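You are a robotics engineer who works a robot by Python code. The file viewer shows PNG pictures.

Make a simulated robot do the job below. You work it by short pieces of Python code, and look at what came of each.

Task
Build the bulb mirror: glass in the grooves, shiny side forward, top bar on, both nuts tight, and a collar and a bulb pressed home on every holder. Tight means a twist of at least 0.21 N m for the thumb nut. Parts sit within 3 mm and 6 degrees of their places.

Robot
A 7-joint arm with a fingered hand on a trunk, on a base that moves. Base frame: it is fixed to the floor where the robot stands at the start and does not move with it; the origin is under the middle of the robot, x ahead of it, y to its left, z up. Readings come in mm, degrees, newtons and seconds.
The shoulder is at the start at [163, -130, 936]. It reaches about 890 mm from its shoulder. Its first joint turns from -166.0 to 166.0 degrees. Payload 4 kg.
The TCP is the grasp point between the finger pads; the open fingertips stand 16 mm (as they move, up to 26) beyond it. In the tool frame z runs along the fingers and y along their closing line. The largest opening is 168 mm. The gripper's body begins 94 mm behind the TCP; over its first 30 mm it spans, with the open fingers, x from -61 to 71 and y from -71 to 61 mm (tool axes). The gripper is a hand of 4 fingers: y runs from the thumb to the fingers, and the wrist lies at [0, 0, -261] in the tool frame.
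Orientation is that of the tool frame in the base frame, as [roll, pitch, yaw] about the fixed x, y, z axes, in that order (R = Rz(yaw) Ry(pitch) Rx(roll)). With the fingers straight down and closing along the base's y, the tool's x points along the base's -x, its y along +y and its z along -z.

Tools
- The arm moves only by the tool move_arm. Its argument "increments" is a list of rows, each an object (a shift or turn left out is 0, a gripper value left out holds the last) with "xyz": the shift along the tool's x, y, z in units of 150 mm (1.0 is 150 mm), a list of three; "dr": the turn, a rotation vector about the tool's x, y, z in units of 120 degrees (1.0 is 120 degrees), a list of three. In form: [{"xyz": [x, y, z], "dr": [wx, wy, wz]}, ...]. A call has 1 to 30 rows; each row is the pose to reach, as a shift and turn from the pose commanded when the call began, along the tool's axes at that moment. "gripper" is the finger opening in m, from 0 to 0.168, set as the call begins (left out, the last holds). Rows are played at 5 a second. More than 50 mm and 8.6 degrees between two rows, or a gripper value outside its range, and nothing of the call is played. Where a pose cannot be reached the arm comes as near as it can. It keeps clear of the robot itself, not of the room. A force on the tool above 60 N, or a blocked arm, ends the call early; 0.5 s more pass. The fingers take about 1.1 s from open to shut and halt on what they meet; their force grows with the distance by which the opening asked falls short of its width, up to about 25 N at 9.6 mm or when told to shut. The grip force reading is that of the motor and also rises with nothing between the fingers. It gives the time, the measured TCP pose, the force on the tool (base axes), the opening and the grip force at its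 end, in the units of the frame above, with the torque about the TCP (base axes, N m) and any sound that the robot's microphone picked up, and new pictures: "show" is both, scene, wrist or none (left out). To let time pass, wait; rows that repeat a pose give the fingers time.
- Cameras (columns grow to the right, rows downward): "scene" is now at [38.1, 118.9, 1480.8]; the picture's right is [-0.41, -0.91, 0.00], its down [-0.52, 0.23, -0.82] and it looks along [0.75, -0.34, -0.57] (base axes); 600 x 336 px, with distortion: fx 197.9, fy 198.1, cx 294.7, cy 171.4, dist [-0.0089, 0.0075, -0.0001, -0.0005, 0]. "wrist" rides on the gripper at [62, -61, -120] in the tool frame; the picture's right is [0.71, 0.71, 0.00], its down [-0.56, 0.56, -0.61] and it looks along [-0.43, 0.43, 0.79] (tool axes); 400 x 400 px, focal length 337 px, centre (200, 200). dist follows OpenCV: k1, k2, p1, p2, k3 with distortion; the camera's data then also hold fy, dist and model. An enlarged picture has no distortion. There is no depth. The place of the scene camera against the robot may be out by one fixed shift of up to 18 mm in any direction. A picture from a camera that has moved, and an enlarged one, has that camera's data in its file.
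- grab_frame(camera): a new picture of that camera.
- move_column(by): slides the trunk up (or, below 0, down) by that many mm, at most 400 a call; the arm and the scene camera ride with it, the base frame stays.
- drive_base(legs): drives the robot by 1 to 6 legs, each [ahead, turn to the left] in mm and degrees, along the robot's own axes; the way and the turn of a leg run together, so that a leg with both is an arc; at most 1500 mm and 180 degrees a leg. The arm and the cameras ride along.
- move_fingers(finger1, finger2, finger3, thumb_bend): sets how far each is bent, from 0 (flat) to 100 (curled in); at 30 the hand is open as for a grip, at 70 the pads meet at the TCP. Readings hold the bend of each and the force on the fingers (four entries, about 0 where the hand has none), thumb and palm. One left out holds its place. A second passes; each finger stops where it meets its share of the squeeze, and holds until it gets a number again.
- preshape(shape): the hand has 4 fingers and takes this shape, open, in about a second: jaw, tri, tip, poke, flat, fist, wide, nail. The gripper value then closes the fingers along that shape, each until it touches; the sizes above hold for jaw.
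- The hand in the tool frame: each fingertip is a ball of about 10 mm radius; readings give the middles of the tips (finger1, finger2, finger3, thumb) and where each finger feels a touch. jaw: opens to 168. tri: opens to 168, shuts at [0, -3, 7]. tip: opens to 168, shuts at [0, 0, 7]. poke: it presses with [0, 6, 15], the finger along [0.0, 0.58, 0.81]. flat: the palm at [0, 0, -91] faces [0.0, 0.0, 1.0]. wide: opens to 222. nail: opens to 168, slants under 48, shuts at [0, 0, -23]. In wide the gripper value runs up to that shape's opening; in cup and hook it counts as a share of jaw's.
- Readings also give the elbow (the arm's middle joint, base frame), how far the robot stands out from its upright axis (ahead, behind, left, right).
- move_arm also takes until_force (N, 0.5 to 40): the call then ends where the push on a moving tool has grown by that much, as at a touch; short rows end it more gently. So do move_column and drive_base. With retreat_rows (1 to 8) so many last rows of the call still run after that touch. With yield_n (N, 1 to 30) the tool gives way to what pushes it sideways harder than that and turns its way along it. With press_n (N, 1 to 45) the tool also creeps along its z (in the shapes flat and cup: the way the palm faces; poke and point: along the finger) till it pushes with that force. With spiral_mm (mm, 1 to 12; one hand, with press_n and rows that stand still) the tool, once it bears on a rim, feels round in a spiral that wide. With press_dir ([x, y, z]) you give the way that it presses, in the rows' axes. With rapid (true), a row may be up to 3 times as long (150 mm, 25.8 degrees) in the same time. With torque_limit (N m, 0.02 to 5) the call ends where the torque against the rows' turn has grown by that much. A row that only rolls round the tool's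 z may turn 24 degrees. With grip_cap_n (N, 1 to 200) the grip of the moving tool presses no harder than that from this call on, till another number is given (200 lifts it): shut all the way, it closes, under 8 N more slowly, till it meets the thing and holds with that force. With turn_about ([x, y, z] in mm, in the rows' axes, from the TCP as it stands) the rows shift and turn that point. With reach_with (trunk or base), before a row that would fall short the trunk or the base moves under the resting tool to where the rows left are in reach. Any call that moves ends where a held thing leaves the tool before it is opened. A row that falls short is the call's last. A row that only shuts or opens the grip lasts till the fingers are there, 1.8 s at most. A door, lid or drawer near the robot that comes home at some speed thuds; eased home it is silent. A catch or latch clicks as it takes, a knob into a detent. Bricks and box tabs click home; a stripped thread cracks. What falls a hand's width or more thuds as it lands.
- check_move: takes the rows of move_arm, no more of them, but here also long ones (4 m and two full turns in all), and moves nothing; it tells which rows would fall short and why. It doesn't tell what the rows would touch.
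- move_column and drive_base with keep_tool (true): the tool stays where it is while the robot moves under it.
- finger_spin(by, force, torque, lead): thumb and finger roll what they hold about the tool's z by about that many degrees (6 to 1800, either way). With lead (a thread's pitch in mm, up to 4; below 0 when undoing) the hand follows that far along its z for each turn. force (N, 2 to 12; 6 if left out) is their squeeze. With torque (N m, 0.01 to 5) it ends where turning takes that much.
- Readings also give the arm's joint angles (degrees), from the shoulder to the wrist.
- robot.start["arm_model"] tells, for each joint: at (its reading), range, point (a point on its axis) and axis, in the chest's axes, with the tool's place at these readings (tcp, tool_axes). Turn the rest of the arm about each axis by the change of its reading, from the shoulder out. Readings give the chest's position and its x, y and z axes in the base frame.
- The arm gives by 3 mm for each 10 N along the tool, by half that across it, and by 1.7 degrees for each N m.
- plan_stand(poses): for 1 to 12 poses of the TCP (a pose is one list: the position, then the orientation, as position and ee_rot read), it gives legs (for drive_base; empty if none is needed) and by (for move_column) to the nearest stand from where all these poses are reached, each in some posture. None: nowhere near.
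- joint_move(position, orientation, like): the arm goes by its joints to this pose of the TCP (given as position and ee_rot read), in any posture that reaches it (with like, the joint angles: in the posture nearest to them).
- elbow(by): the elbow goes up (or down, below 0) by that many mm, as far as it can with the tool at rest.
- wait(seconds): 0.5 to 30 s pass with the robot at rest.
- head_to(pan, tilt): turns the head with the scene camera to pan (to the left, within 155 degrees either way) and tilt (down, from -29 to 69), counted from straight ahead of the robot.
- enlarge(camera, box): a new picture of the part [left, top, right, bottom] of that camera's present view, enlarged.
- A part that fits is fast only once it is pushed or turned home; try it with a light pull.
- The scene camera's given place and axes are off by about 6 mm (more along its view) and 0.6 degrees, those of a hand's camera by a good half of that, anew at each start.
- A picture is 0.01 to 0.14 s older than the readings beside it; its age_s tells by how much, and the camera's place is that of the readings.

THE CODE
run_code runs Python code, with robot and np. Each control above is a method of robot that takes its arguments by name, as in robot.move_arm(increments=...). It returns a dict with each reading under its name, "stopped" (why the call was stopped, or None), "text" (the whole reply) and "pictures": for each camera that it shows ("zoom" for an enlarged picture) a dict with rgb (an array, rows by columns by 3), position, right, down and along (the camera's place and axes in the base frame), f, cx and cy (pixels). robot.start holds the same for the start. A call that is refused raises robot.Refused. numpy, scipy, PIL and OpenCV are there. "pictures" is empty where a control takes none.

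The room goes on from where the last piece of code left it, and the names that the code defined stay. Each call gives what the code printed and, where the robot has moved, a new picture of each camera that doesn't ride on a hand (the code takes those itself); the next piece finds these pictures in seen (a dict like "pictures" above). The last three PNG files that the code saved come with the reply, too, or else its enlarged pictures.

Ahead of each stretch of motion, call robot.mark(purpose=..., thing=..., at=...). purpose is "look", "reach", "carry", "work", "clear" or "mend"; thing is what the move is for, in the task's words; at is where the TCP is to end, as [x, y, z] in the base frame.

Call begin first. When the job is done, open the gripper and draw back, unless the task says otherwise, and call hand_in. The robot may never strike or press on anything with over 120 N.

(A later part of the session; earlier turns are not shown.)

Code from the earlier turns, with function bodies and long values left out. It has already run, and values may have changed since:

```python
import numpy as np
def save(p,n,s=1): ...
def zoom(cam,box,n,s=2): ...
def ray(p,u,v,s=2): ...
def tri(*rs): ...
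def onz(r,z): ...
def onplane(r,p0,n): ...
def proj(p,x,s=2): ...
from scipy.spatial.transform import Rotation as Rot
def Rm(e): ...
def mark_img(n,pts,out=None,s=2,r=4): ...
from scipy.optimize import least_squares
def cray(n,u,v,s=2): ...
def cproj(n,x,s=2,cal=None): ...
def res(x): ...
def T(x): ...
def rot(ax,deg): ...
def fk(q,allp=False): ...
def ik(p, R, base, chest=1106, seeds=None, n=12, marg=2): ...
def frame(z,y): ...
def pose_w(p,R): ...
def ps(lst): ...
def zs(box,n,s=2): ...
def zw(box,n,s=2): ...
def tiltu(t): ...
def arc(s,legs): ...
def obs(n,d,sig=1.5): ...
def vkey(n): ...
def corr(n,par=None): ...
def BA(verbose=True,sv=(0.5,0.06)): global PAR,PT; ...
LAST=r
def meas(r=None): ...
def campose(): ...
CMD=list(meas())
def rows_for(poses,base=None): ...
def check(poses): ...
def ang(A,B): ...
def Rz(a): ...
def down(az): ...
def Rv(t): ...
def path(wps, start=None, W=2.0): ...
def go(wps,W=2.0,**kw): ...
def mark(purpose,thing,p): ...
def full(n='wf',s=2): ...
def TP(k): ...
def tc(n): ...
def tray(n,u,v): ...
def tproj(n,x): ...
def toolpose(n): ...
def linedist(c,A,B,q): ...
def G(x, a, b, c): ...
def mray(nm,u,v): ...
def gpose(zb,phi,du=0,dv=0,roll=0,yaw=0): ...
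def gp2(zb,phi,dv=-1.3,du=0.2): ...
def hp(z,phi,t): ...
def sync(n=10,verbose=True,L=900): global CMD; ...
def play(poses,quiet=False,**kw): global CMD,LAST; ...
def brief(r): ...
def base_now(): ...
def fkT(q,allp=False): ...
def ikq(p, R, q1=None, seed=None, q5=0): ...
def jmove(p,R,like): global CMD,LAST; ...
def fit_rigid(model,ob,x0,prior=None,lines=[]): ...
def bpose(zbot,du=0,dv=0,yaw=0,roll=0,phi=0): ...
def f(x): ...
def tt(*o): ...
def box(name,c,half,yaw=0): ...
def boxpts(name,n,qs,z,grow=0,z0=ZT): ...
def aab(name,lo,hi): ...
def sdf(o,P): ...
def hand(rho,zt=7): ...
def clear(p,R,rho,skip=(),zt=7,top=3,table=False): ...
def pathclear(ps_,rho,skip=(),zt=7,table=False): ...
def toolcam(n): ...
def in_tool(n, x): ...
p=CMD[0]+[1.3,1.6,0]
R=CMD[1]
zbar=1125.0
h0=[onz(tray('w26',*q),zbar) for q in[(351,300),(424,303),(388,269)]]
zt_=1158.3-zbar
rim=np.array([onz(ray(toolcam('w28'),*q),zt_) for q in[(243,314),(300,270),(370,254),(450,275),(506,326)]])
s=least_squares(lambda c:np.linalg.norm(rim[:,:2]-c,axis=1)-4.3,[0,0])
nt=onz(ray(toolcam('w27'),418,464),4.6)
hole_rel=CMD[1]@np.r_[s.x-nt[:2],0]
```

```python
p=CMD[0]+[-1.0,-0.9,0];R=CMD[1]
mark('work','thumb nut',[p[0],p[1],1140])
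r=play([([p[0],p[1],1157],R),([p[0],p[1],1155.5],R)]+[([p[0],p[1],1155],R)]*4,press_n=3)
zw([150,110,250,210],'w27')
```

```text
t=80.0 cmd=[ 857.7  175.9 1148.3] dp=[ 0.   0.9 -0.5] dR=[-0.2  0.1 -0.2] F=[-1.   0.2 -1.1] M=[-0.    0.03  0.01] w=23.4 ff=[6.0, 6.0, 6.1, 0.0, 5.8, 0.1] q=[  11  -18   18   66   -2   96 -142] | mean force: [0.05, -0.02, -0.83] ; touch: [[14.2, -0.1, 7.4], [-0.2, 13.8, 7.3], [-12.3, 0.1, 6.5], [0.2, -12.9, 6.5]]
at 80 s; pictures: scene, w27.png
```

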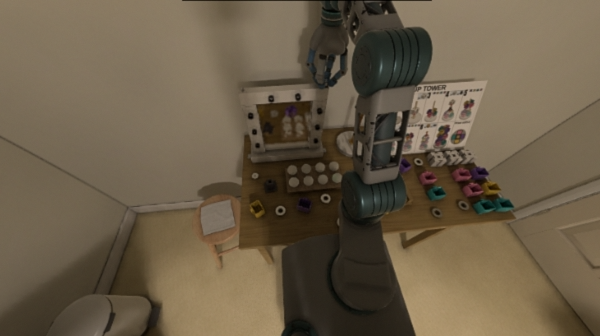

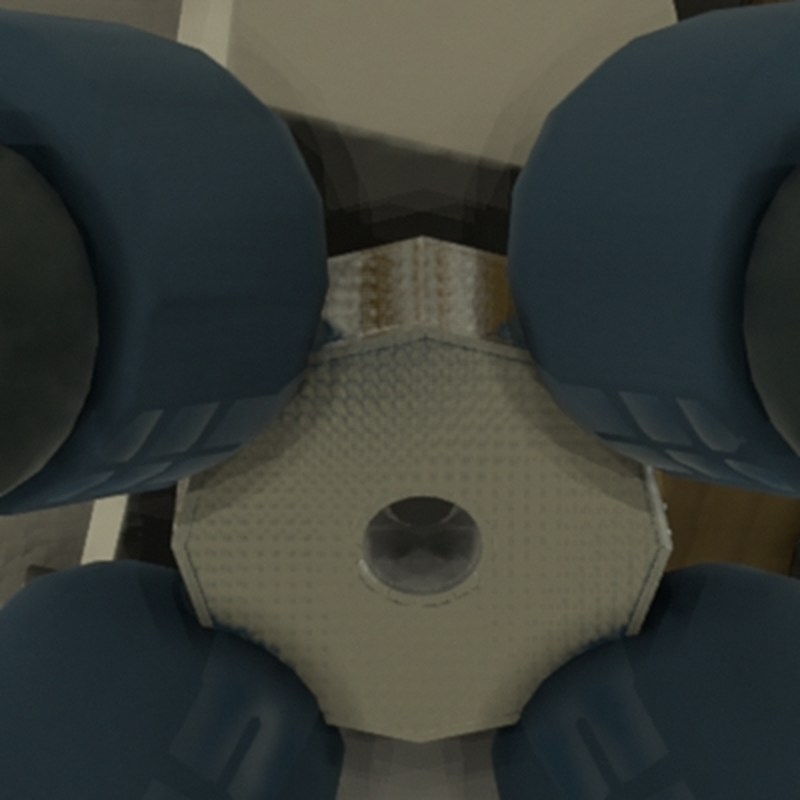

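```python
def roll_rows(total,step=22,off=(0.6,0,0)):
    n=int(np.ceil(abs(total)/step));p,R=CMD;c=p+R@np.array(off);out=[]
    for a in np.linspace(0,total,n+1)[1:]:
        Ra=R@Rz(a);out.append((c-Ra@np.array(off),Ra))
    return out
def rows_for(poses,base=None):
    p0,R0=base or CMD;out=[];prev=np.zeros(3)
    for p,R in poses:
        w=np.degrees(Rot.from_matrix(R0.T@R).as_rotvec());a=np.linalg.norm(w)
        if a>1e-6:
            c=[w*(a+k*360)/a for k in(0,-1,1)];w=min(c,key=lambda x:np.linalg.norm(x-prev))
        prev=w
        out.append({'xyz':[float(a) for a in R0.T@(np.array(p,float)-p0)/150],'dr':[float(a) for a in w/120]})
    return out
ps_=roll_rows(195,step=20,off=(0,0,0))
r=play(ps_,press_n=3,torque_limit=0.2)
zw([150,110,250,210],'w27');zs([300,60,345,100],'s24')
```

```text
t=82.5 cmd=[ 857.7  175.8 1146.4] dp=[-1.4  0.   1.1] dR=[ 0.1 -0.1 -0.3] F=[-0.1 -0.1  0.6] M=[-0.01 -0.    0.05] w=22.9 ff=[8.6, 8.2, 8.5, 0.0, 8.0, 0.0] q=[-13  15  18  67   1  95  41] | touch: [[14.4, -0.1, 6.6], [0.1, 13.7, 6.3], [-12.7, -0.2, 5.8], [0.4, -13.9, 7.2]]
at 83 s; pictures: scene, w27.png, s24.png
```

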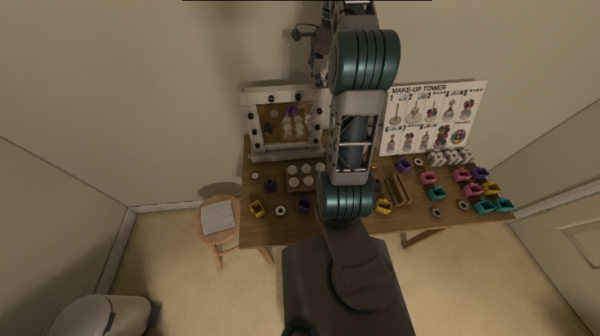

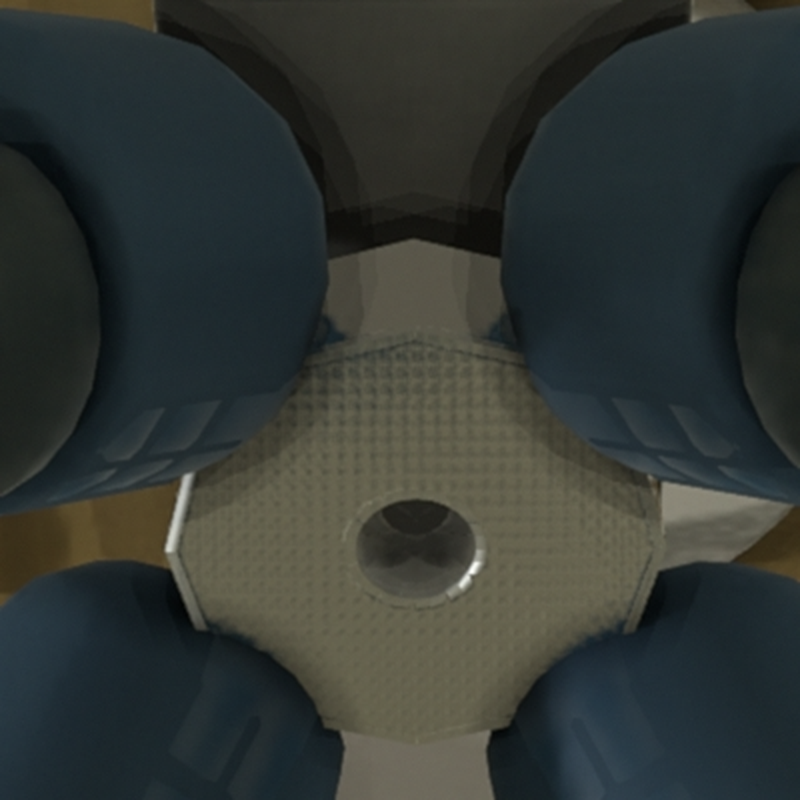

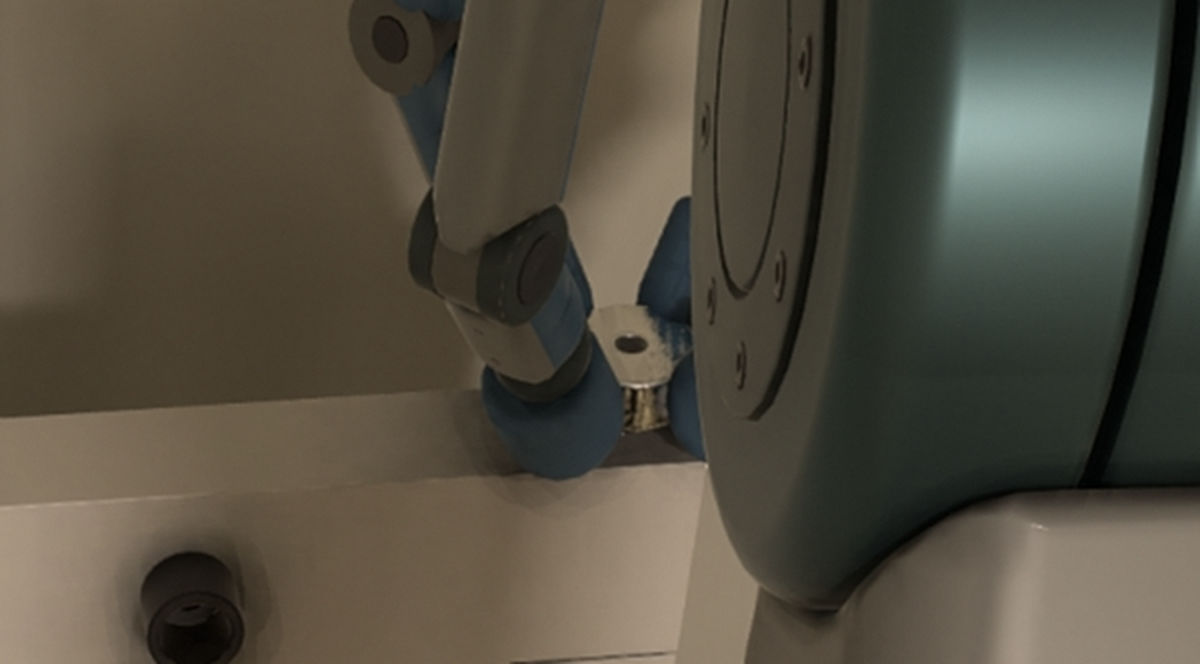

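```python
def upd(r,do_sync=True):
    global LAST
    LAST=r
    if do_sync: sync(n=8,verbose=False)
    brief(r);return r
r=upd(robot.preshape(shape='tip'),False);print(r['fingertips'],r['bend'])
p=np.array([858.4,175.8,1146.2]);R=down(135)
r=play([(p,down(112.5)),(p,R)],gripper=0.038,grip_cap_n=200);print(r['fingertips'],r['bend'])
zw([150,110,250,210],'w30')
r=upd(robot.finger_spin(by=720,lead=1.0,torque=0.27));print(r['fingertips'])
zw([150,110,250,210],'w31');zs([280,50,370,110],'s24')
```

```text
t=83.4 cmd=[ 857.7  175.8 1146.4] dp=[-0.5  0.4  1.3] dR=[ 0.1 -0.   0. ] F=[ 0.3 -0.1  0.6] M=[0.01 0.01 0.01] w=167.9 ff=[0.1, 0.0, 0.0, 0.1, 0.0, 0.0] q=[-13  16  18  67   0  95  41]
[[117.7, -0.7, -8.0], [0.4, 90.3, 8.8], [-115.5, 0.2, -4.7], [0.0, -88.5, 9.6]] [10.0, 31.0, 13.0, 30.0]
t=84.3 cmd=[ 858.4  175.8 1146.2] dp=[ 0.3 -1.4 -0.4] dR=[ 0.  -0.1  0.4] F=[ 1.1 -0.7 -0.5] M=[-0.03 -0.    0.01] w=116.3 ff=[0.1, 0.1, 0.1, 0.0, 0.1, 0.0] q=[-7  7 17 68  0 95 -2]
[[124.4, 0.0, -13.5], [-0.3, 69.9, 7.3], [-123.4, -0.3, -13.0], [-0.5, -65.9, 6.2]] [4.0, 41.0, 5.0, 43.0]
t=136.7 cmd=[ 858.4  175.6 1152.7] dp=[1.1 0.  0.6] dR=[-0.1 -0.  -0.2] F=[ 0.1  0.  -0.3] M=[-0.    0.01  0.  ] w=35.1 ff=[0.0, 0.0, 0.1, 0.0, 0.0, 0.0] q=[-1 -1 17 67 -4 96  6] | mean force: [0.21, 0.07, -0.27] ; fingers rolled: 720.0 ; strokes: 6
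[[124.4, 0.0, -13.5], [0.1, 26.8, 6.7], [-123.6, 0.3, -11.9], [0.5, -27.3, 6.6]]
at 137 s; pictures: scene, w30.png, w31.png, s24.png
```

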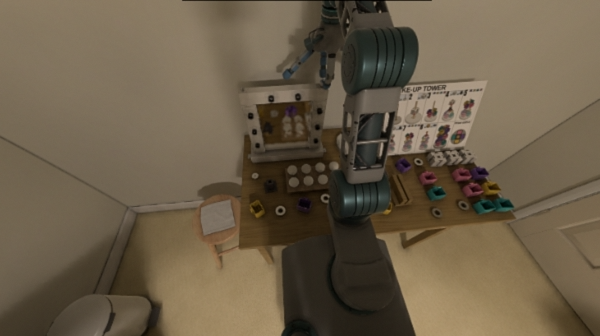

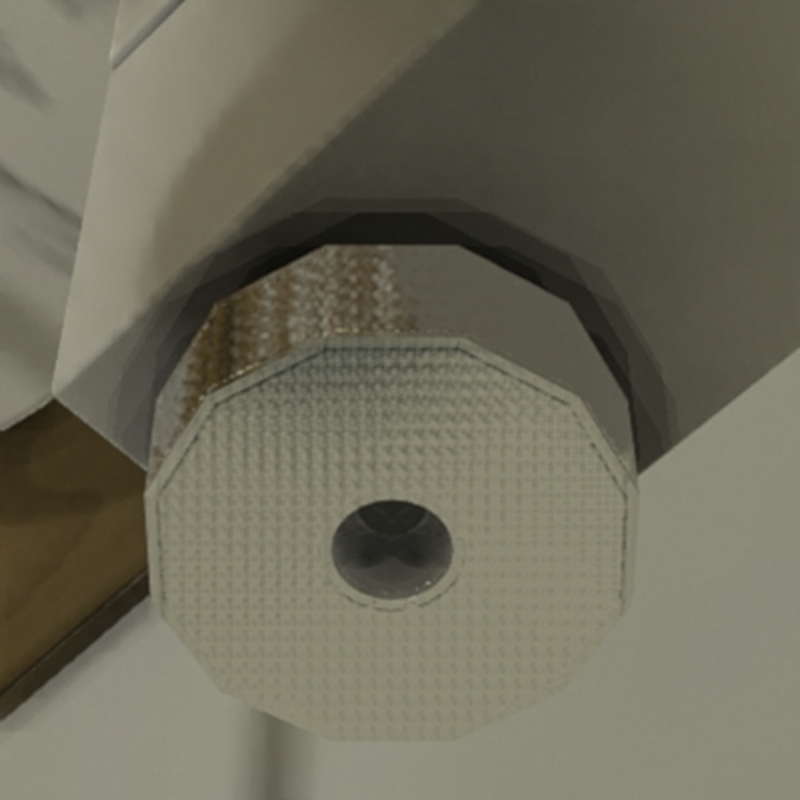

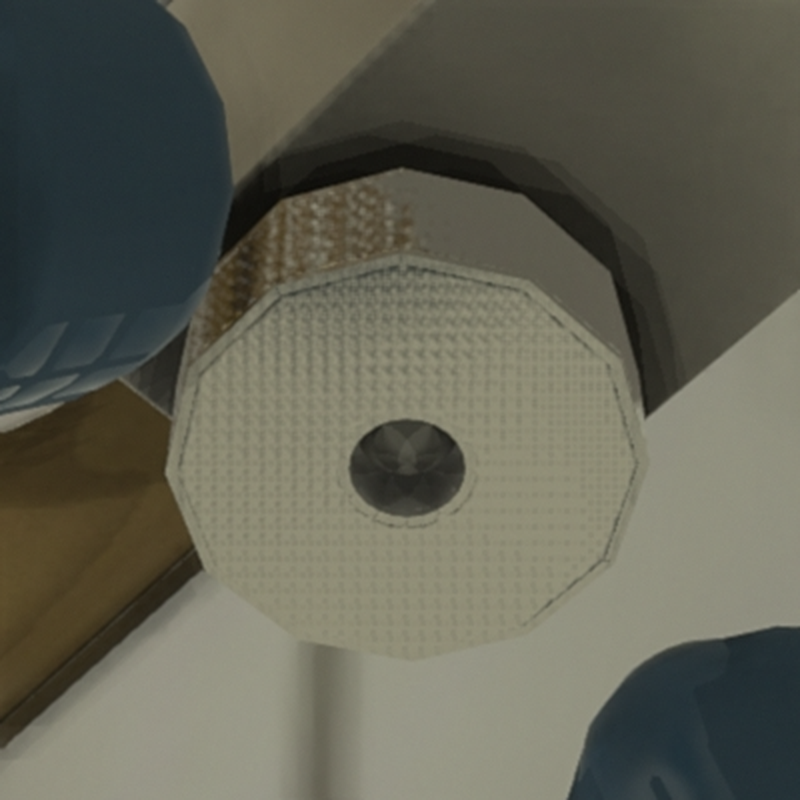

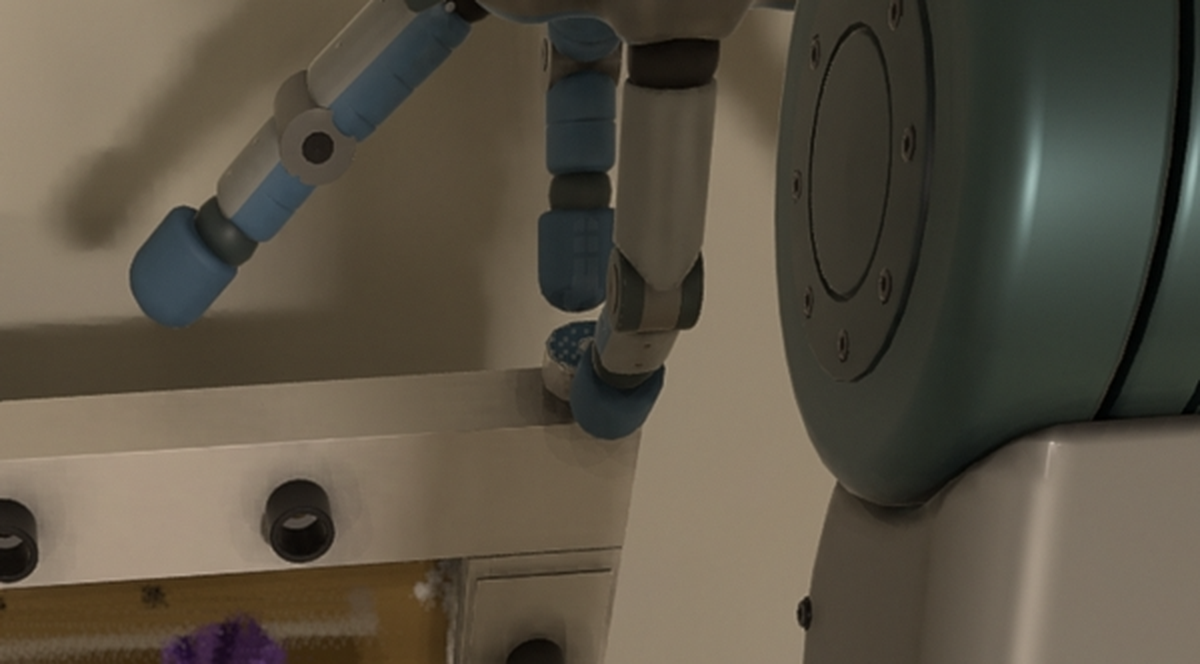

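```python
def nut_z(n,q,stud):
    o,d=tray(n,*q);s=TP(stud);t=((s[:2]-o[:2])@d[:2])/(d[:2]@d[:2]);return (o+t*d).round(2)
print(nut_z('w30',(392,550),'studR'),nut_z('w31',(408,467),'studR'),nut_z('w27',(416,548),'studR'))
for n,qs in [('w30',[(147,497),(637,490)]),('w31',[(166,467),(648,462)])]:
    print(n,toolpose(n)[0],[np.linalg.norm(onz(tray(n,*qs[0]),z)-onz(tray(n,*qs[1]),z)).round(2) for z in(1138,1141,1144)])
zw([185,150,217,182],'w32');zs([310,75,340,97],'s25')
print(LAST['text'])
```

```text
[ 857.5   175.24 1142.95] [ 857.05  174.82 1140.29] [ 855.86  175.35 1144.01]
w30 [ 858.73144704  175.17028921 1146.88052229] [np.float64(27.94), np.float64(27.3), np.float64(26.66)]
w31 [ 857.11450382  174.68970495 1153.80670975] [np.float64(28.85), np.float64(28.14), np.float64(27.51)]
clock: 136.7
position: [866.4, -138.1, 1153.3]
ee_rot: [180.0, 0.5, 68.1]
wrist_force: [0.1, 0.0, -0.3]
mean force: [0.21, 0.07, -0.27]
wrist_torque: [0.0, 0.01, 0.0]
width: 35.1
gripper_force: 0.1
shape: tip
bend: [5.0, 61.0, 5.0, 62.0]
finger forces: [0.0, 0.0, 0.1, 0.0, 0.0, 0.0]
fingertips: [[124.4, 0.0, -13.5], [0.1, 26.8, 6.7], [-123.6, 0.3, -11.9], [0.5, -27.3, 6.6]]
joint angles: [-0.6, -1.0, 17.3, 66.7, -4.5, 96.1, 6.2]
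elbow: [603.1, -45.0, 1345.5]
trunk travel left (down, up): [-592.0, -2.0]
robot x, y, heading: [283.3, 78.3, -21.7]
stands out: [694.0, 260.0, 267.0, 267.0]
chest position: [283.7, 76.1, 1107.2]
chest axes: [[0.9291, -0.3698, -0.0001], [0.3698, 0.9291, 0.0], [0.0001, -0.0001, 1.0]]
head pan, tilt: [-5.1, 56.1]
fingers rolled: 720.0
strokes: 6
at 137 s; pictures: w32.png, s25.png
```

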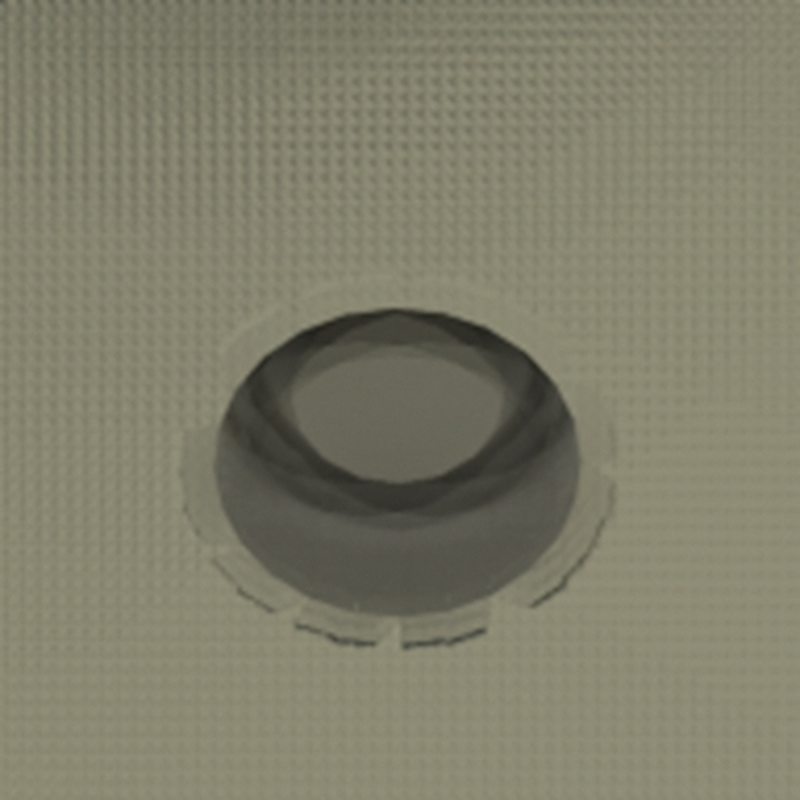

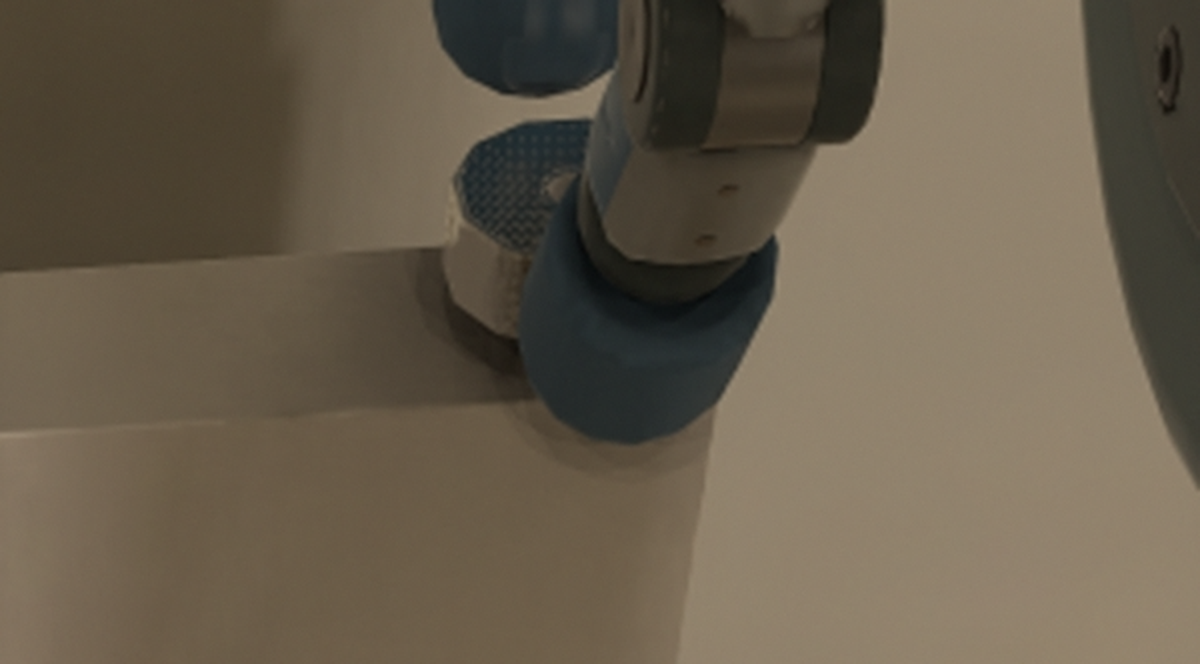

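```python
def az_now(): 
    x=CMD[1][:,0];return (np.degrees(np.arctan2(x[1],x[0]))+45)
def roll_path(p,a0,a1,step=23.5,dz=0):
    n=int(np.ceil(abs(a1-a0)/step));return [(np.array(p,float)+[0,0,dz*i/n],down(a)) for i,a in enumerate(np.linspace(a0,a1,n+1))][1:]
r=upd(robot.preshape(shape='jaw'),False)
pn=np.array([857.8,175.5,1144.2])
ps_=[(np.r_[pn[:2],1148],down(140)),(pn,down(145))]+roll_path(pn,145,290)
r=play(ps_,gripper=0.037)
def stroke(p,a0=290,a1=-10,cap=7,lim=0.12):
    r=play([(p,down(a0))],gripper=0.0,grip_cap_n=cap)
    r=play(roll_path(p,a0,a1,dz=-abs(a1-a0)/360),torque_limit=lim);return r
r=stroke(pn)
zw([150,110,250,210],'w33')
```

```text
t=137.6 cmd=[ 858.4  175.6 1152.7] dp=[1.1 0.1 0.6] dR=[-0.1 -0.  -0.2] F=[0.3 0.  0.3] M=[ 0.03 -0.01  0.01] w=167.7 ff=[0.1, 0.1, 0.1, 0.0, 0.0, 0.0] q=[-1 -1 17 67 -4 96  6]
t=139.9 cmd=[ 857.8  175.5 1144.2] dp=[-0.4  0.8  0.3] dR=[-0.3  0.1  0.3] F=[-0.4 -1.   0.5] M=[ 0.04 -0.02 -0.03] w=37.2 ff=[0.0, 0.0, 0.0, 0.0, 0.0, 0.1] q=[  18  -27   20   64   -2   96 -146]
t=140.9 cmd=[ 857.8  175.5 1144.2] dp=[-0.3  0.6  0. ] dR=[-0.1  0.2 -0.1] F=[ 0.6 -0.5 -0.2] M=[ 0.01 -0.01  0.  ] w=23.3 ff=[3.8, 4.4, 3.6, 0.0, 4.6, 0.0] q=[  17  -27   20   64   -1   96 -145] | mean force: [0.07, -0.34, 0.21] ; touch: [[13.8, -0.4, 7.4], [0.4, 14.2, 6.8], [-13.3, 0.8, 6.7], [-0.1, -13.3, 6.8]]
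t=144.0 cmd=[ 857.8  175.5 1143.4] dp=[0.7 0.2 0.4] dR=[ 0.2  0.1 -0.2] F=[-0.5 -0.5  0.8] M=[0.07 0.02 0.04] w=23.3 ff=[6.2, 6.6, 6.1, 0.0, 8.7, 0.1] q=[-17  22  19  66   1  95 139] | touch: [[14.2, 0.2, 6.0], [-0.6, 13.9, 7.2], [-13.4, 0.3, 6.4], [-0.7, -15.0, 9.0]]
at 144 s; pictures: scene, w33.png
```

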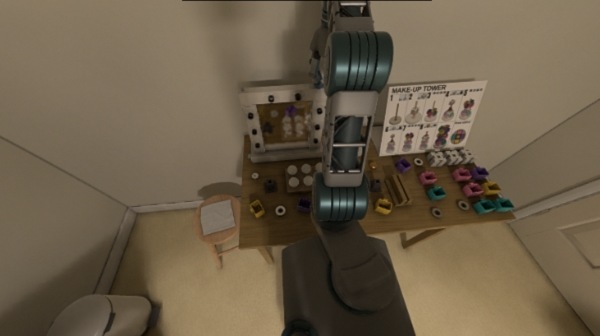

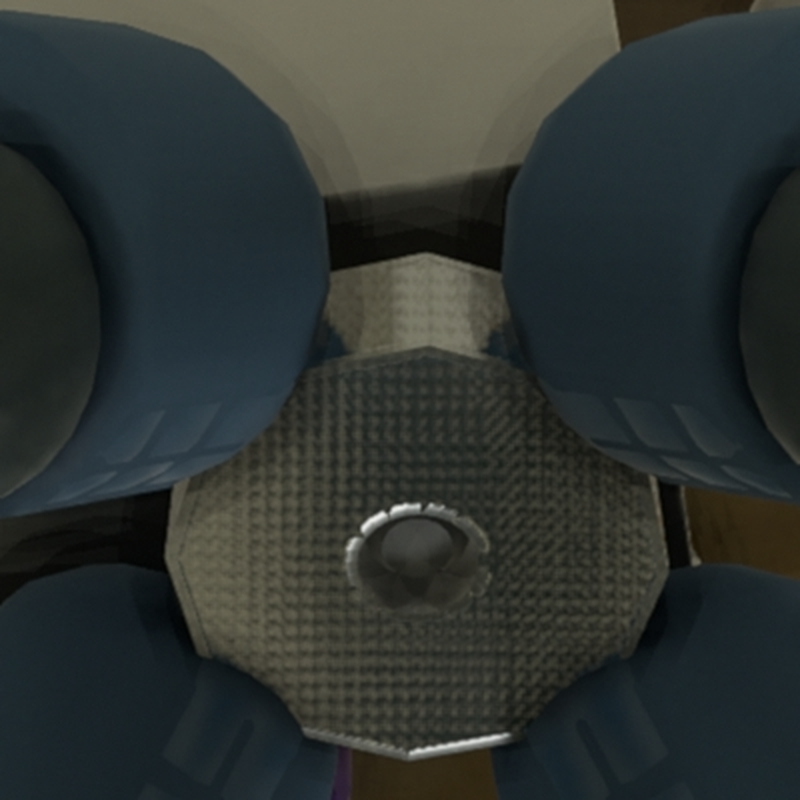

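```python
def rewind(p,a1=290):
    a0=(az_now()+30)%360-30
    return play(roll_path(p,a0,a1),gripper=0.036,quiet=True)
z=1143.4
for i in range(5):
    p=np.array([857.8,175.5,max(z,1142.4)])
    rewind(p);r=stroke(p);z-=0.83
    zw([150,110,250,210],'w34_%d'%i)
    if r['stopped']: break
```

```text
Traceback (most recent call last):
  File "code78", line 7, in <module>
    rewind(p);r=stroke(p);z-=0.83
                ~~~~~~^^^
  File "code77", line 10, in stroke
    r=play([(p,down(a0))],gripper=0.0,grip_cap_n=cap)
  File "code45", line 5, in play
    r=robot.move_arm(increments=rows_for(ch),**kw);LAST=r
Refused: row 1 steps farther than a row can; nothing moved
at 147 s; hardest force stop 62 N; pictures: scene
```

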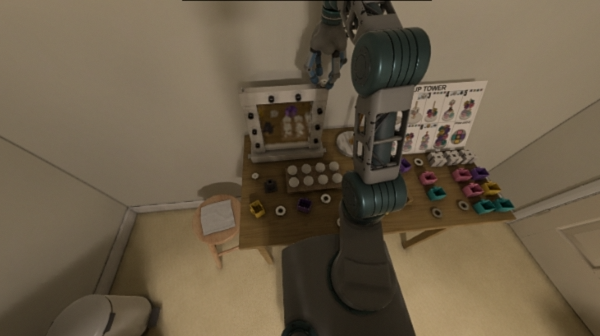

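```python
print(LAST['text']);brief(LAST);print(az_now())
full('w35');zw([150,110,250,210],'w36');zs([280,40,370,110],'s26')
```

```text
clock: 146.8
position: [880.3, -142.4, 1149.4]
ee_rot: [-179.6, 2.8, 175.4]
wrist_force: [-4.1, -1.8, 1.2]
wrist_torque: [0.01, 0.1, 0.08]
width: 39.4
gripper_force: 0.1
shape: jaw
bend: [57.0, 61.0, 61.0, 61.0]
finger forces: [4.3, 0.1, 0.0, 0.1, 0.0, 0.0]
fingertips: [[36.0, -0.8, 7.7], [-0.6, 27.2, 6.3], [-29.0, -0.2, 7.3], [0.4, -28.2, 7.5]]
touch: [[28.8, 0.8, 8.6], -, -, -]
joint angles: [11.2, -18.4, 19.3, 64.6, 2.0, 93.3, -102.1]
elbow: [597.0, -65.7, 1341.6]
joints allow a turn about the tool's z of: [290.0, -80.0]
trunk travel left (down, up): [-593.0, -3.0]
robot x, y, heading: [283.6, 78.2, -21.7]
stands out: [708.0, 261.0, 267.0, 267.0]
chest position: [283.4, 76.1, 1106.9]
chest axes: [[0.9292, -0.3697, 0.0007], [0.3697, 0.9292, 0.0001], [-0.0007, 0.0001, 1.0]]
head pan, tilt: [-5.0, 56.1]
stops so far: 1, the hardest at 62 N
stopped in row 13: the force on the tool passed its limit at 62 N (the readings are from after the stop); the commanded pose is now the measured one
t=146.8 cmd=[ 876.2  178.2 1150.3] dp=[-2.1 -1.7 -0.9] dR=[ 0.1  0.1 -0.5] F=[-3.2 -3.1  1.2] M=[-0.03  0.1   0.08] w=39.4 ff=[4.3, 0.1, 0.0, 0.1, 0.0, 0.0] q=[  11  -18   19   65    2   93 -102] | touch: [[28.8, 0.8, 8.6], -, -, -] ; stops so far: 1, the hardest at 62 N ; stopped in row 13: the force on the tool passed its limit at 62 N (the readings are from after the stop); the commanded pose is now the measured one
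-118.52774499114247
at 147 s; pictures: w35.png, w36.png, s26.png
```

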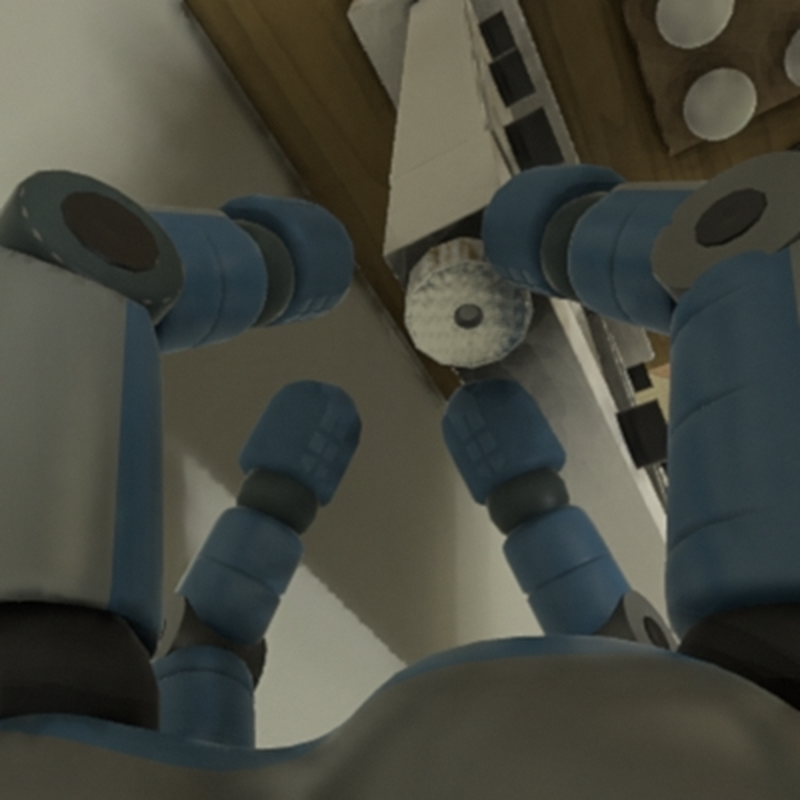

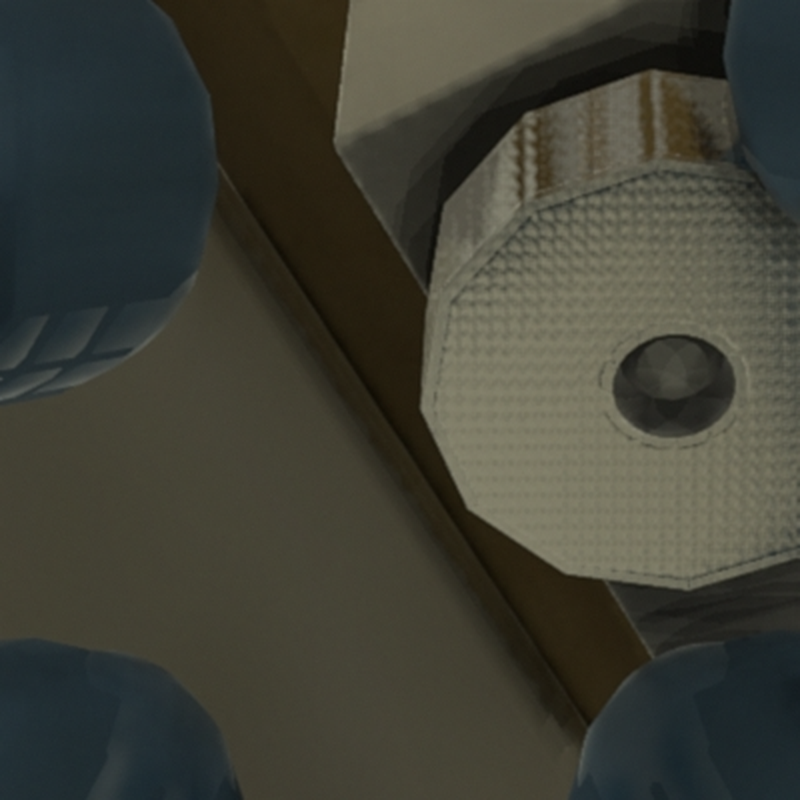

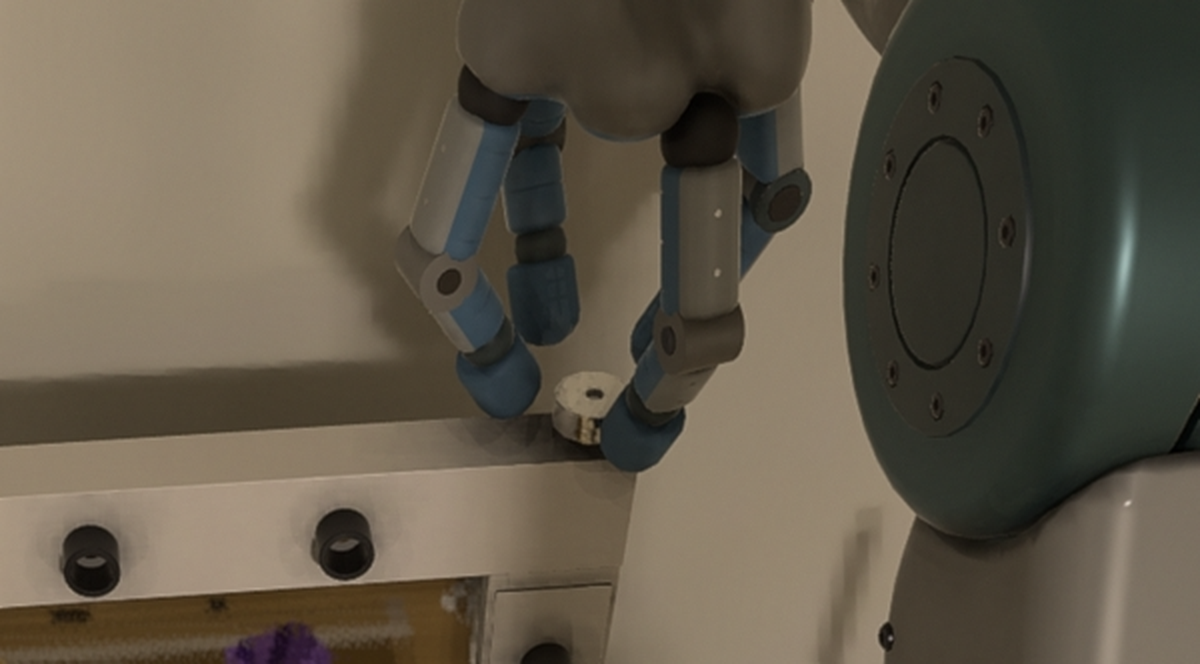

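```python
print('tfr',tt(('s23',706,296),('w26',543,213)),'tbr',tt(('s23',679,212),('w26',292,156)))
print('w30 corner',onplane(tray('w30',52,394),[872.8,0,0],[1,0,0]),onplane(tray('w30',52,394),[0,160.5,0],[0,1,0]))
print('w36 corner',onplane(tray('w36',335,145),[0,160.5,0],[0,1,0]))
print('now hTR',tproj('s26',TP('hTR')),'corner',tproj('s26',tt(('s23',706,296),('w26',543,213))[0]),tproj('s26',TP('plR_r')),tproj('s26',TP('plR_l')))
print(nut_z('w36',(674,386),'studR'),nut_z('w33',(418,563),'studR'))
print('holder z on bar', onplane(tray('s23',194,469),[827.3,0,0],[1,0,0]), 'bar edges at that v',[onplane(tray('s23',*q),[843,0,0],[1,0,0]) for q in[(190,329),(200,518),(600,494)]])
```

```text
tfr (array([ 843.7,  160.1, 1126.5]), array([0.3, 0.3])) tbr (array([ 872.8,  160.4, 1126.6]), array([0.3, 0.3]))
w30 corner [ 872.8  112.7 1036.4] [ 843.1  160.5 1126.1]
w36 corner [ 870.4  160.5 1124.6]
now hTR [345.01277807 553.09899512] corner [637.88863227 454.64052095] [610.14730467 584.34927585] [495.54225146 592.58056106]
[ 856.42  175.85 1139.31] [ 857.53  174.81 1139.52]
holder z on bar [ 827.3  265.4 1106.4] bar edges at that v [array([ 843. ,  264.7, 1127.2]), array([ 843. ,  262. , 1082.6]), array([ 843. ,  176.8, 1081.8])]
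at 147 s; pictures: none, as the robot has not moved
```

```python
pn=np.array([857.6,175.3,1145.6])
mark('mend','thumb nut',pn)
a=az_now()%360
ps_=[(np.array([866,176.5,1152]),Rv(1.4)@down(a)),(pn+[0,0,7],down(a+3)),(pn+[0,0,7],down(a+8))]
ps_+=[(pn+[0,0,7],down(a+26)),(pn+[0,0,4],down(285)),(pn,down(285))]
r=play(ps_,gripper=0.040)
def stroke(p,a0=285,a1=-5,cap=8,lim=0.12,step=20):
    r=play([(p,down(a0))],gripper=0.0,grip_cap_n=cap)
    r=play(roll_path(p,a0,a1,step=step),torque_limit=lim);return r
def rewind(p,a1=285):
    a0=(az_now()+30)%360-30;up=p+[0,0,7]
    return play([(p+[0,0,4],down(a0)),(up,down(a0+4))]+roll_path(up,a0+4,a1)+[(p+[0,0,3],down(a1)),(p,down(a1))],gripper=0.040)
mark('work','thumb nut',pn)
if not r['stopped']:
    r=stroke(pn);zw([150,110,250,210],'w37')
```

```text
Traceback (most recent call last):
  File "code81", line 6, in <module>
    r=play(ps_,gripper=0.040)
  File "code45", line 5, in play
    r=robot.move_arm(increments=rows_for(ch),**kw);LAST=r
Refused: row 5 steps farther than a row can; nothing moved
at 147 s; pictures: scene
```

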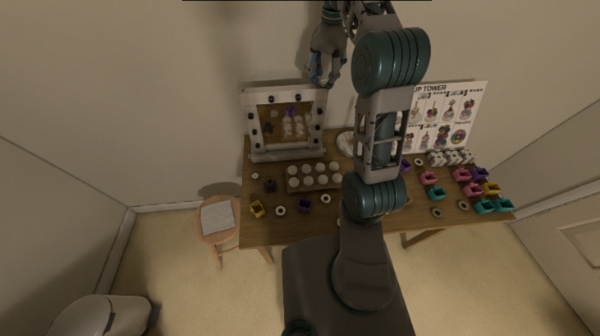

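```python
mark('mend','thumb nut',pn)
a=az_now()%360
ps_=[(np.array([866,176.5,1152]),Rv(1.4)@down(a)),(pn+[0,0,7],down(a+7)),(pn+[0,0,7],down(277)),(pn+[0,0,3],down(285)),(pn,down(285))]
ps_.insert(2,(pn+[0,0,7],down((a+7+277)/2)))
r=play(ps_,gripper=0.040)
def rewind(p,a1=285):
    a0=(az_now()+30)%360-30;up=p+[0,0,7]
    return play([(p+[0,0,4],down(a0)),(up,down(a0+6))]+roll_path(up,a0+6,a1-6)+[(p+[0,0,3],down(a1)),(p,down(a1))],gripper=0.040)
mark('work','thumb nut',pn)
if not r['stopped']:
    r=stroke(pn);zw([150,110,250,210],'w37')
```

```text
t=148.4 cmd=[ 857.6  175.3 1145.6] dp=[-0.3  0.   1.1] dR=[-0.1 -0.   0. ] F=[ 0.4 -0.6 -0.3] M=[0.01 0.01 0.02] w=40.1 ff=[0.0, 0.0, 0.0, 0.1, 0.0, 0.1] q=[  16  -25   20   65    0   96 -142] | stops so far: 1, the hardest at 62 N
t=149.6 cmd=[ 857.6  175.3 1145.6] dp=[-0.7  0.1 -0.5] dR=[-0.1  0.   0.2] F=[ 0.2  0.1 -0.2] M=[ 0.02  0.01 -0.04] w=25.7 ff=[5.9, 6.3, 6.0, 0.1, 6.9, 0.1] q=[  17  -26   20   65   -1   96 -146] | touch: [[14.8, -1.5, 6.4], [2.2, 13.9, 6.5], [-12.6, 0.8, 5.4], [-0.1, -14.3, 5.6]] ; stops so far: 1, the hardest at 62 N
t=152.7 cmd=[ 857.6  175.3 1144.8] dp=[ 0.3 -0.  -0.1] dR=[ 0.1 -0.2 -0.3] F=[-0.2 -0.3 -0.3] M=[0.   0.   0.01] w=25.6 ff=[5.8, 6.4, 5.7, 0.0, 6.3, 0.0] q=[-19  25  19  66   2  95 136] | touch: [[13.6, -1.4, 6.3], [1.4, 14.3, 6.9], [-13.1, 1.0, 5.8], [-1.2, -14.0, 6.1]] ; stops so far: 1, the hardest at 62 N
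at 153 s; pictures: scene, w37.png
```

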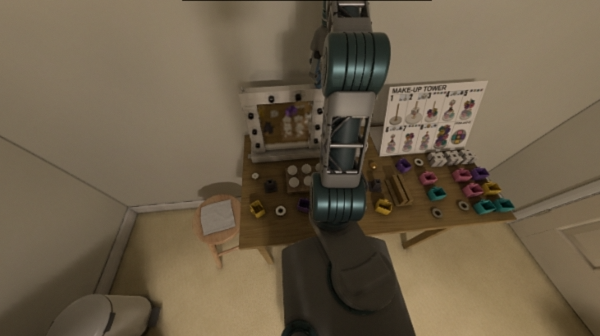

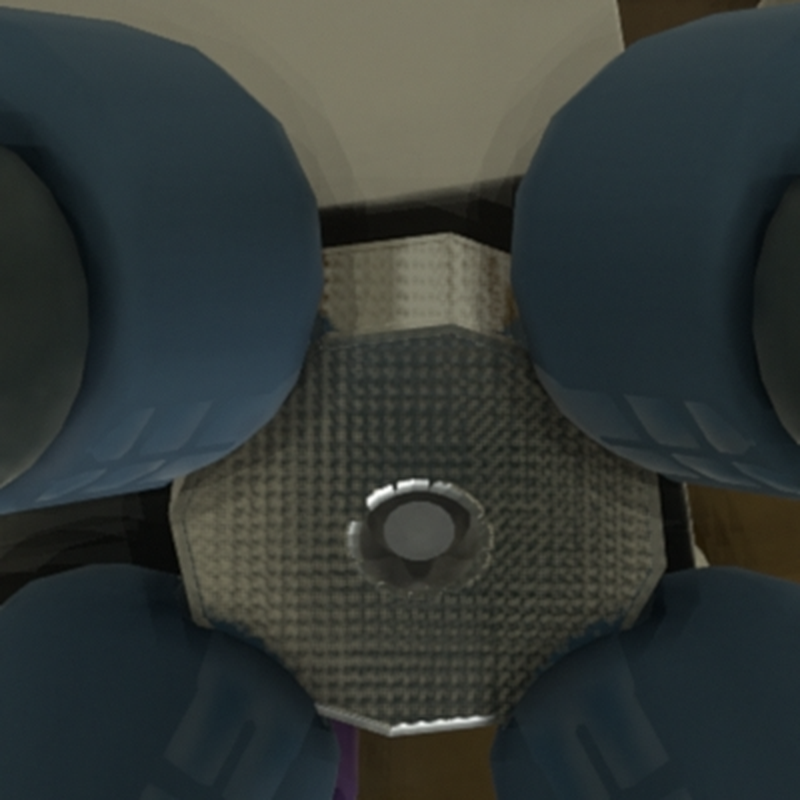

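```python
def stroke(p,a0=285,a1=-5,cap=8,lim=0.12,step=20,dz=0):
    r=play([(p,down(a0))],gripper=0.0,grip_cap_n=cap,quiet=True)
    if r['stopped']: brief(r);return r
    r=play(roll_path(p,a0,a1,step=step,dz=dz),torque_limit=lim);return r
pn=np.array([857.6,175.3,1145.0])
for i in range(3):
    r=rewind(pn)
    if r['stopped']: break
    r=stroke(pn);zw([150,110,250,210],'w38_%d'%i)
    if r['stopped']: break
```

```text
t=156.3 cmd=[ 857.6  175.3 1145. ] dp=[ 0.  -0.4 -0.1] dR=[-0.1  0.3  0.1] F=[-0.6  0.5 -0.1] M=[-0.03  0.01  0.01] w=40.6 ff=[0.1, 0.1, 0.1, 0.1, 0.0, 0.0] q=[  18  -28   20   64   -1   96 -141] | stops so far: 1, the hardest at 62 N
t=160.0 cmd=[ 857.3  175.6 1147.3] dp=[-0.2 -0.9 -3.8] dR=[-0.1 -0.1  0. ] F=[ 1.8 -2.2  0.2] M=[-0.03 -0.03 -0.11] w=26.4 ff=[6.5, 8.1, 7.6, 0.0, 5.9, 0.0] q=[-1 -2 16 70  1 94 -4] | touch: [[14.5, 0.4, 6.1], [0.7, 13.4, 6.0], [-14.0, -0.6, 6.2], [-0.5, -13.5, 5.0]] ; stops so far: 1, the hardest at 62 N ; stopped in row 9: the torque grew by the amount asked; the commanded pose is now the measured one
at 160 s; pictures: scene, w38_0.png
```

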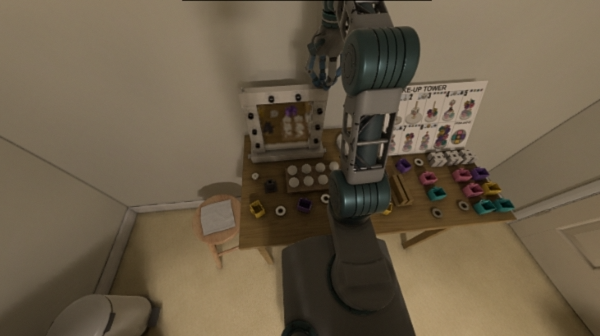

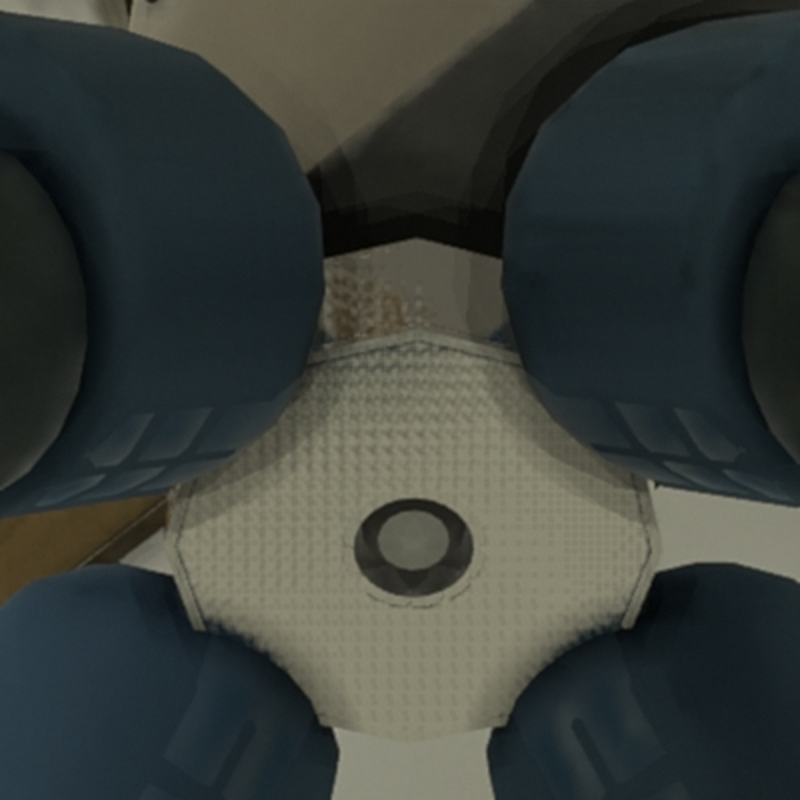

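```python
r=play(roll_rows(45,step=1.5,off=(0,0,0)),torque_limit=0.36,grip_cap_n=11)
print(az_now());zw([150,110,250,210],'w39')
```

```text
t=164.6 cmd=[ 857.9  175.5 1147.3] dp=[-0.3 -0.9 -3.7] dR=[-0.1 -0.1  0.7] F=[-1.7 -0.3  1.5] M=[-0.    0.03  0.26] w=26.5 ff=[9.8, 10.5, 10.6, 0.0, 10.2, 0.0] q=[-3  2 16 70 -2 94 17] | touch: [[13.7, 1.5, 5.7], [-0.7, 13.0, 5.6], [-14.0, -1.2, 6.0], [0.5, -13.6, 5.6]] ; stops so far: 1, the hardest at 62 N ; stopped in row 15: the torque grew by the amount asked; the commanded pose is now the measured one
119.02725840702404
at 165 s; pictures: scene, w39.png
```

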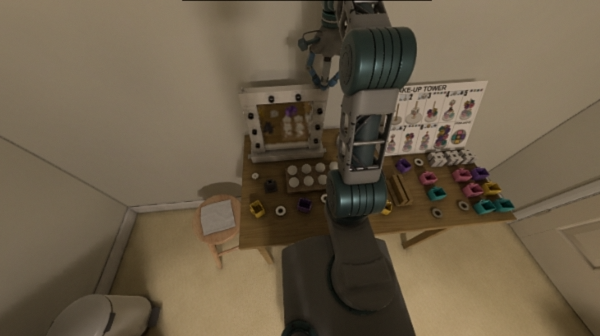

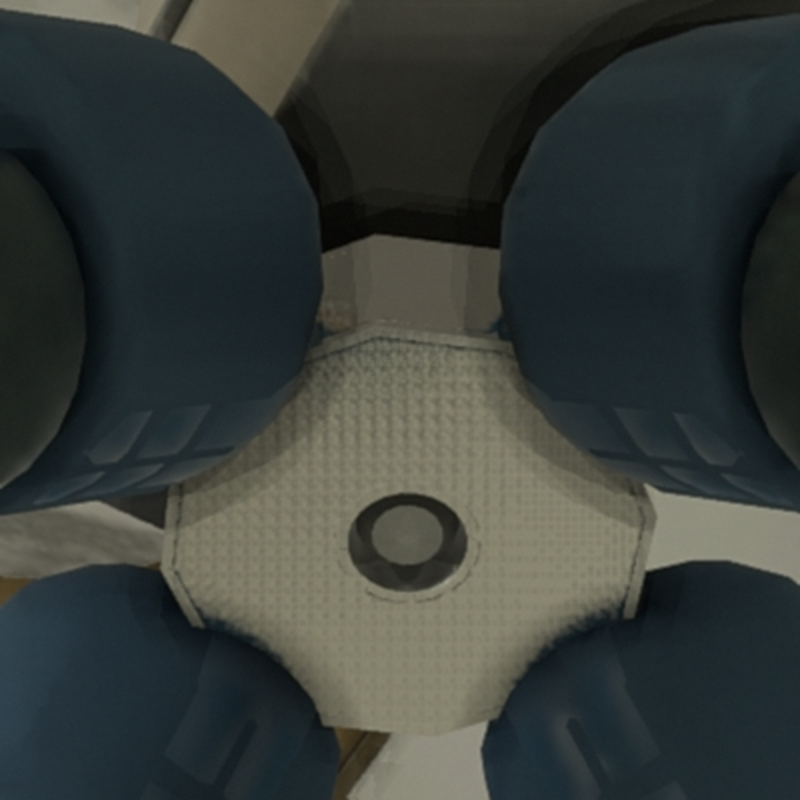

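```python
r=play(roll_rows(6,step=1.5,off=(0,0,0)),torque_limit=0.07)
zw([150,110,250,210],'w39');zs([300,70,345,105],'s27')
```

```text
t=165.5 cmd=[ 858.   175.5 1147.5] dp=[-0.4 -0.8 -3.9] dR=[-0.  -0.1  0.3] F=[-0.9 -0.7 -0.6] M=[ 0.   -0.01  0.3 ] w=26.5 ff=[10.1, 10.7, 10.6, 0.0, 10.0, 0.0] q=[-3  3 16 70 -2 94 18] | touch: [[14.0, 0.9, 5.8], [-0.9, 12.8, 6.6], [-13.8, -0.9, 6.2], [0.5, -14.0, 6.0]] ; stops so far: 1, the hardest at 62 N ; stopped in row 3: the torque grew by the amount asked; the commanded pose is now the measured one
at 165 s; pictures: scene, w39.png, s27.png
```

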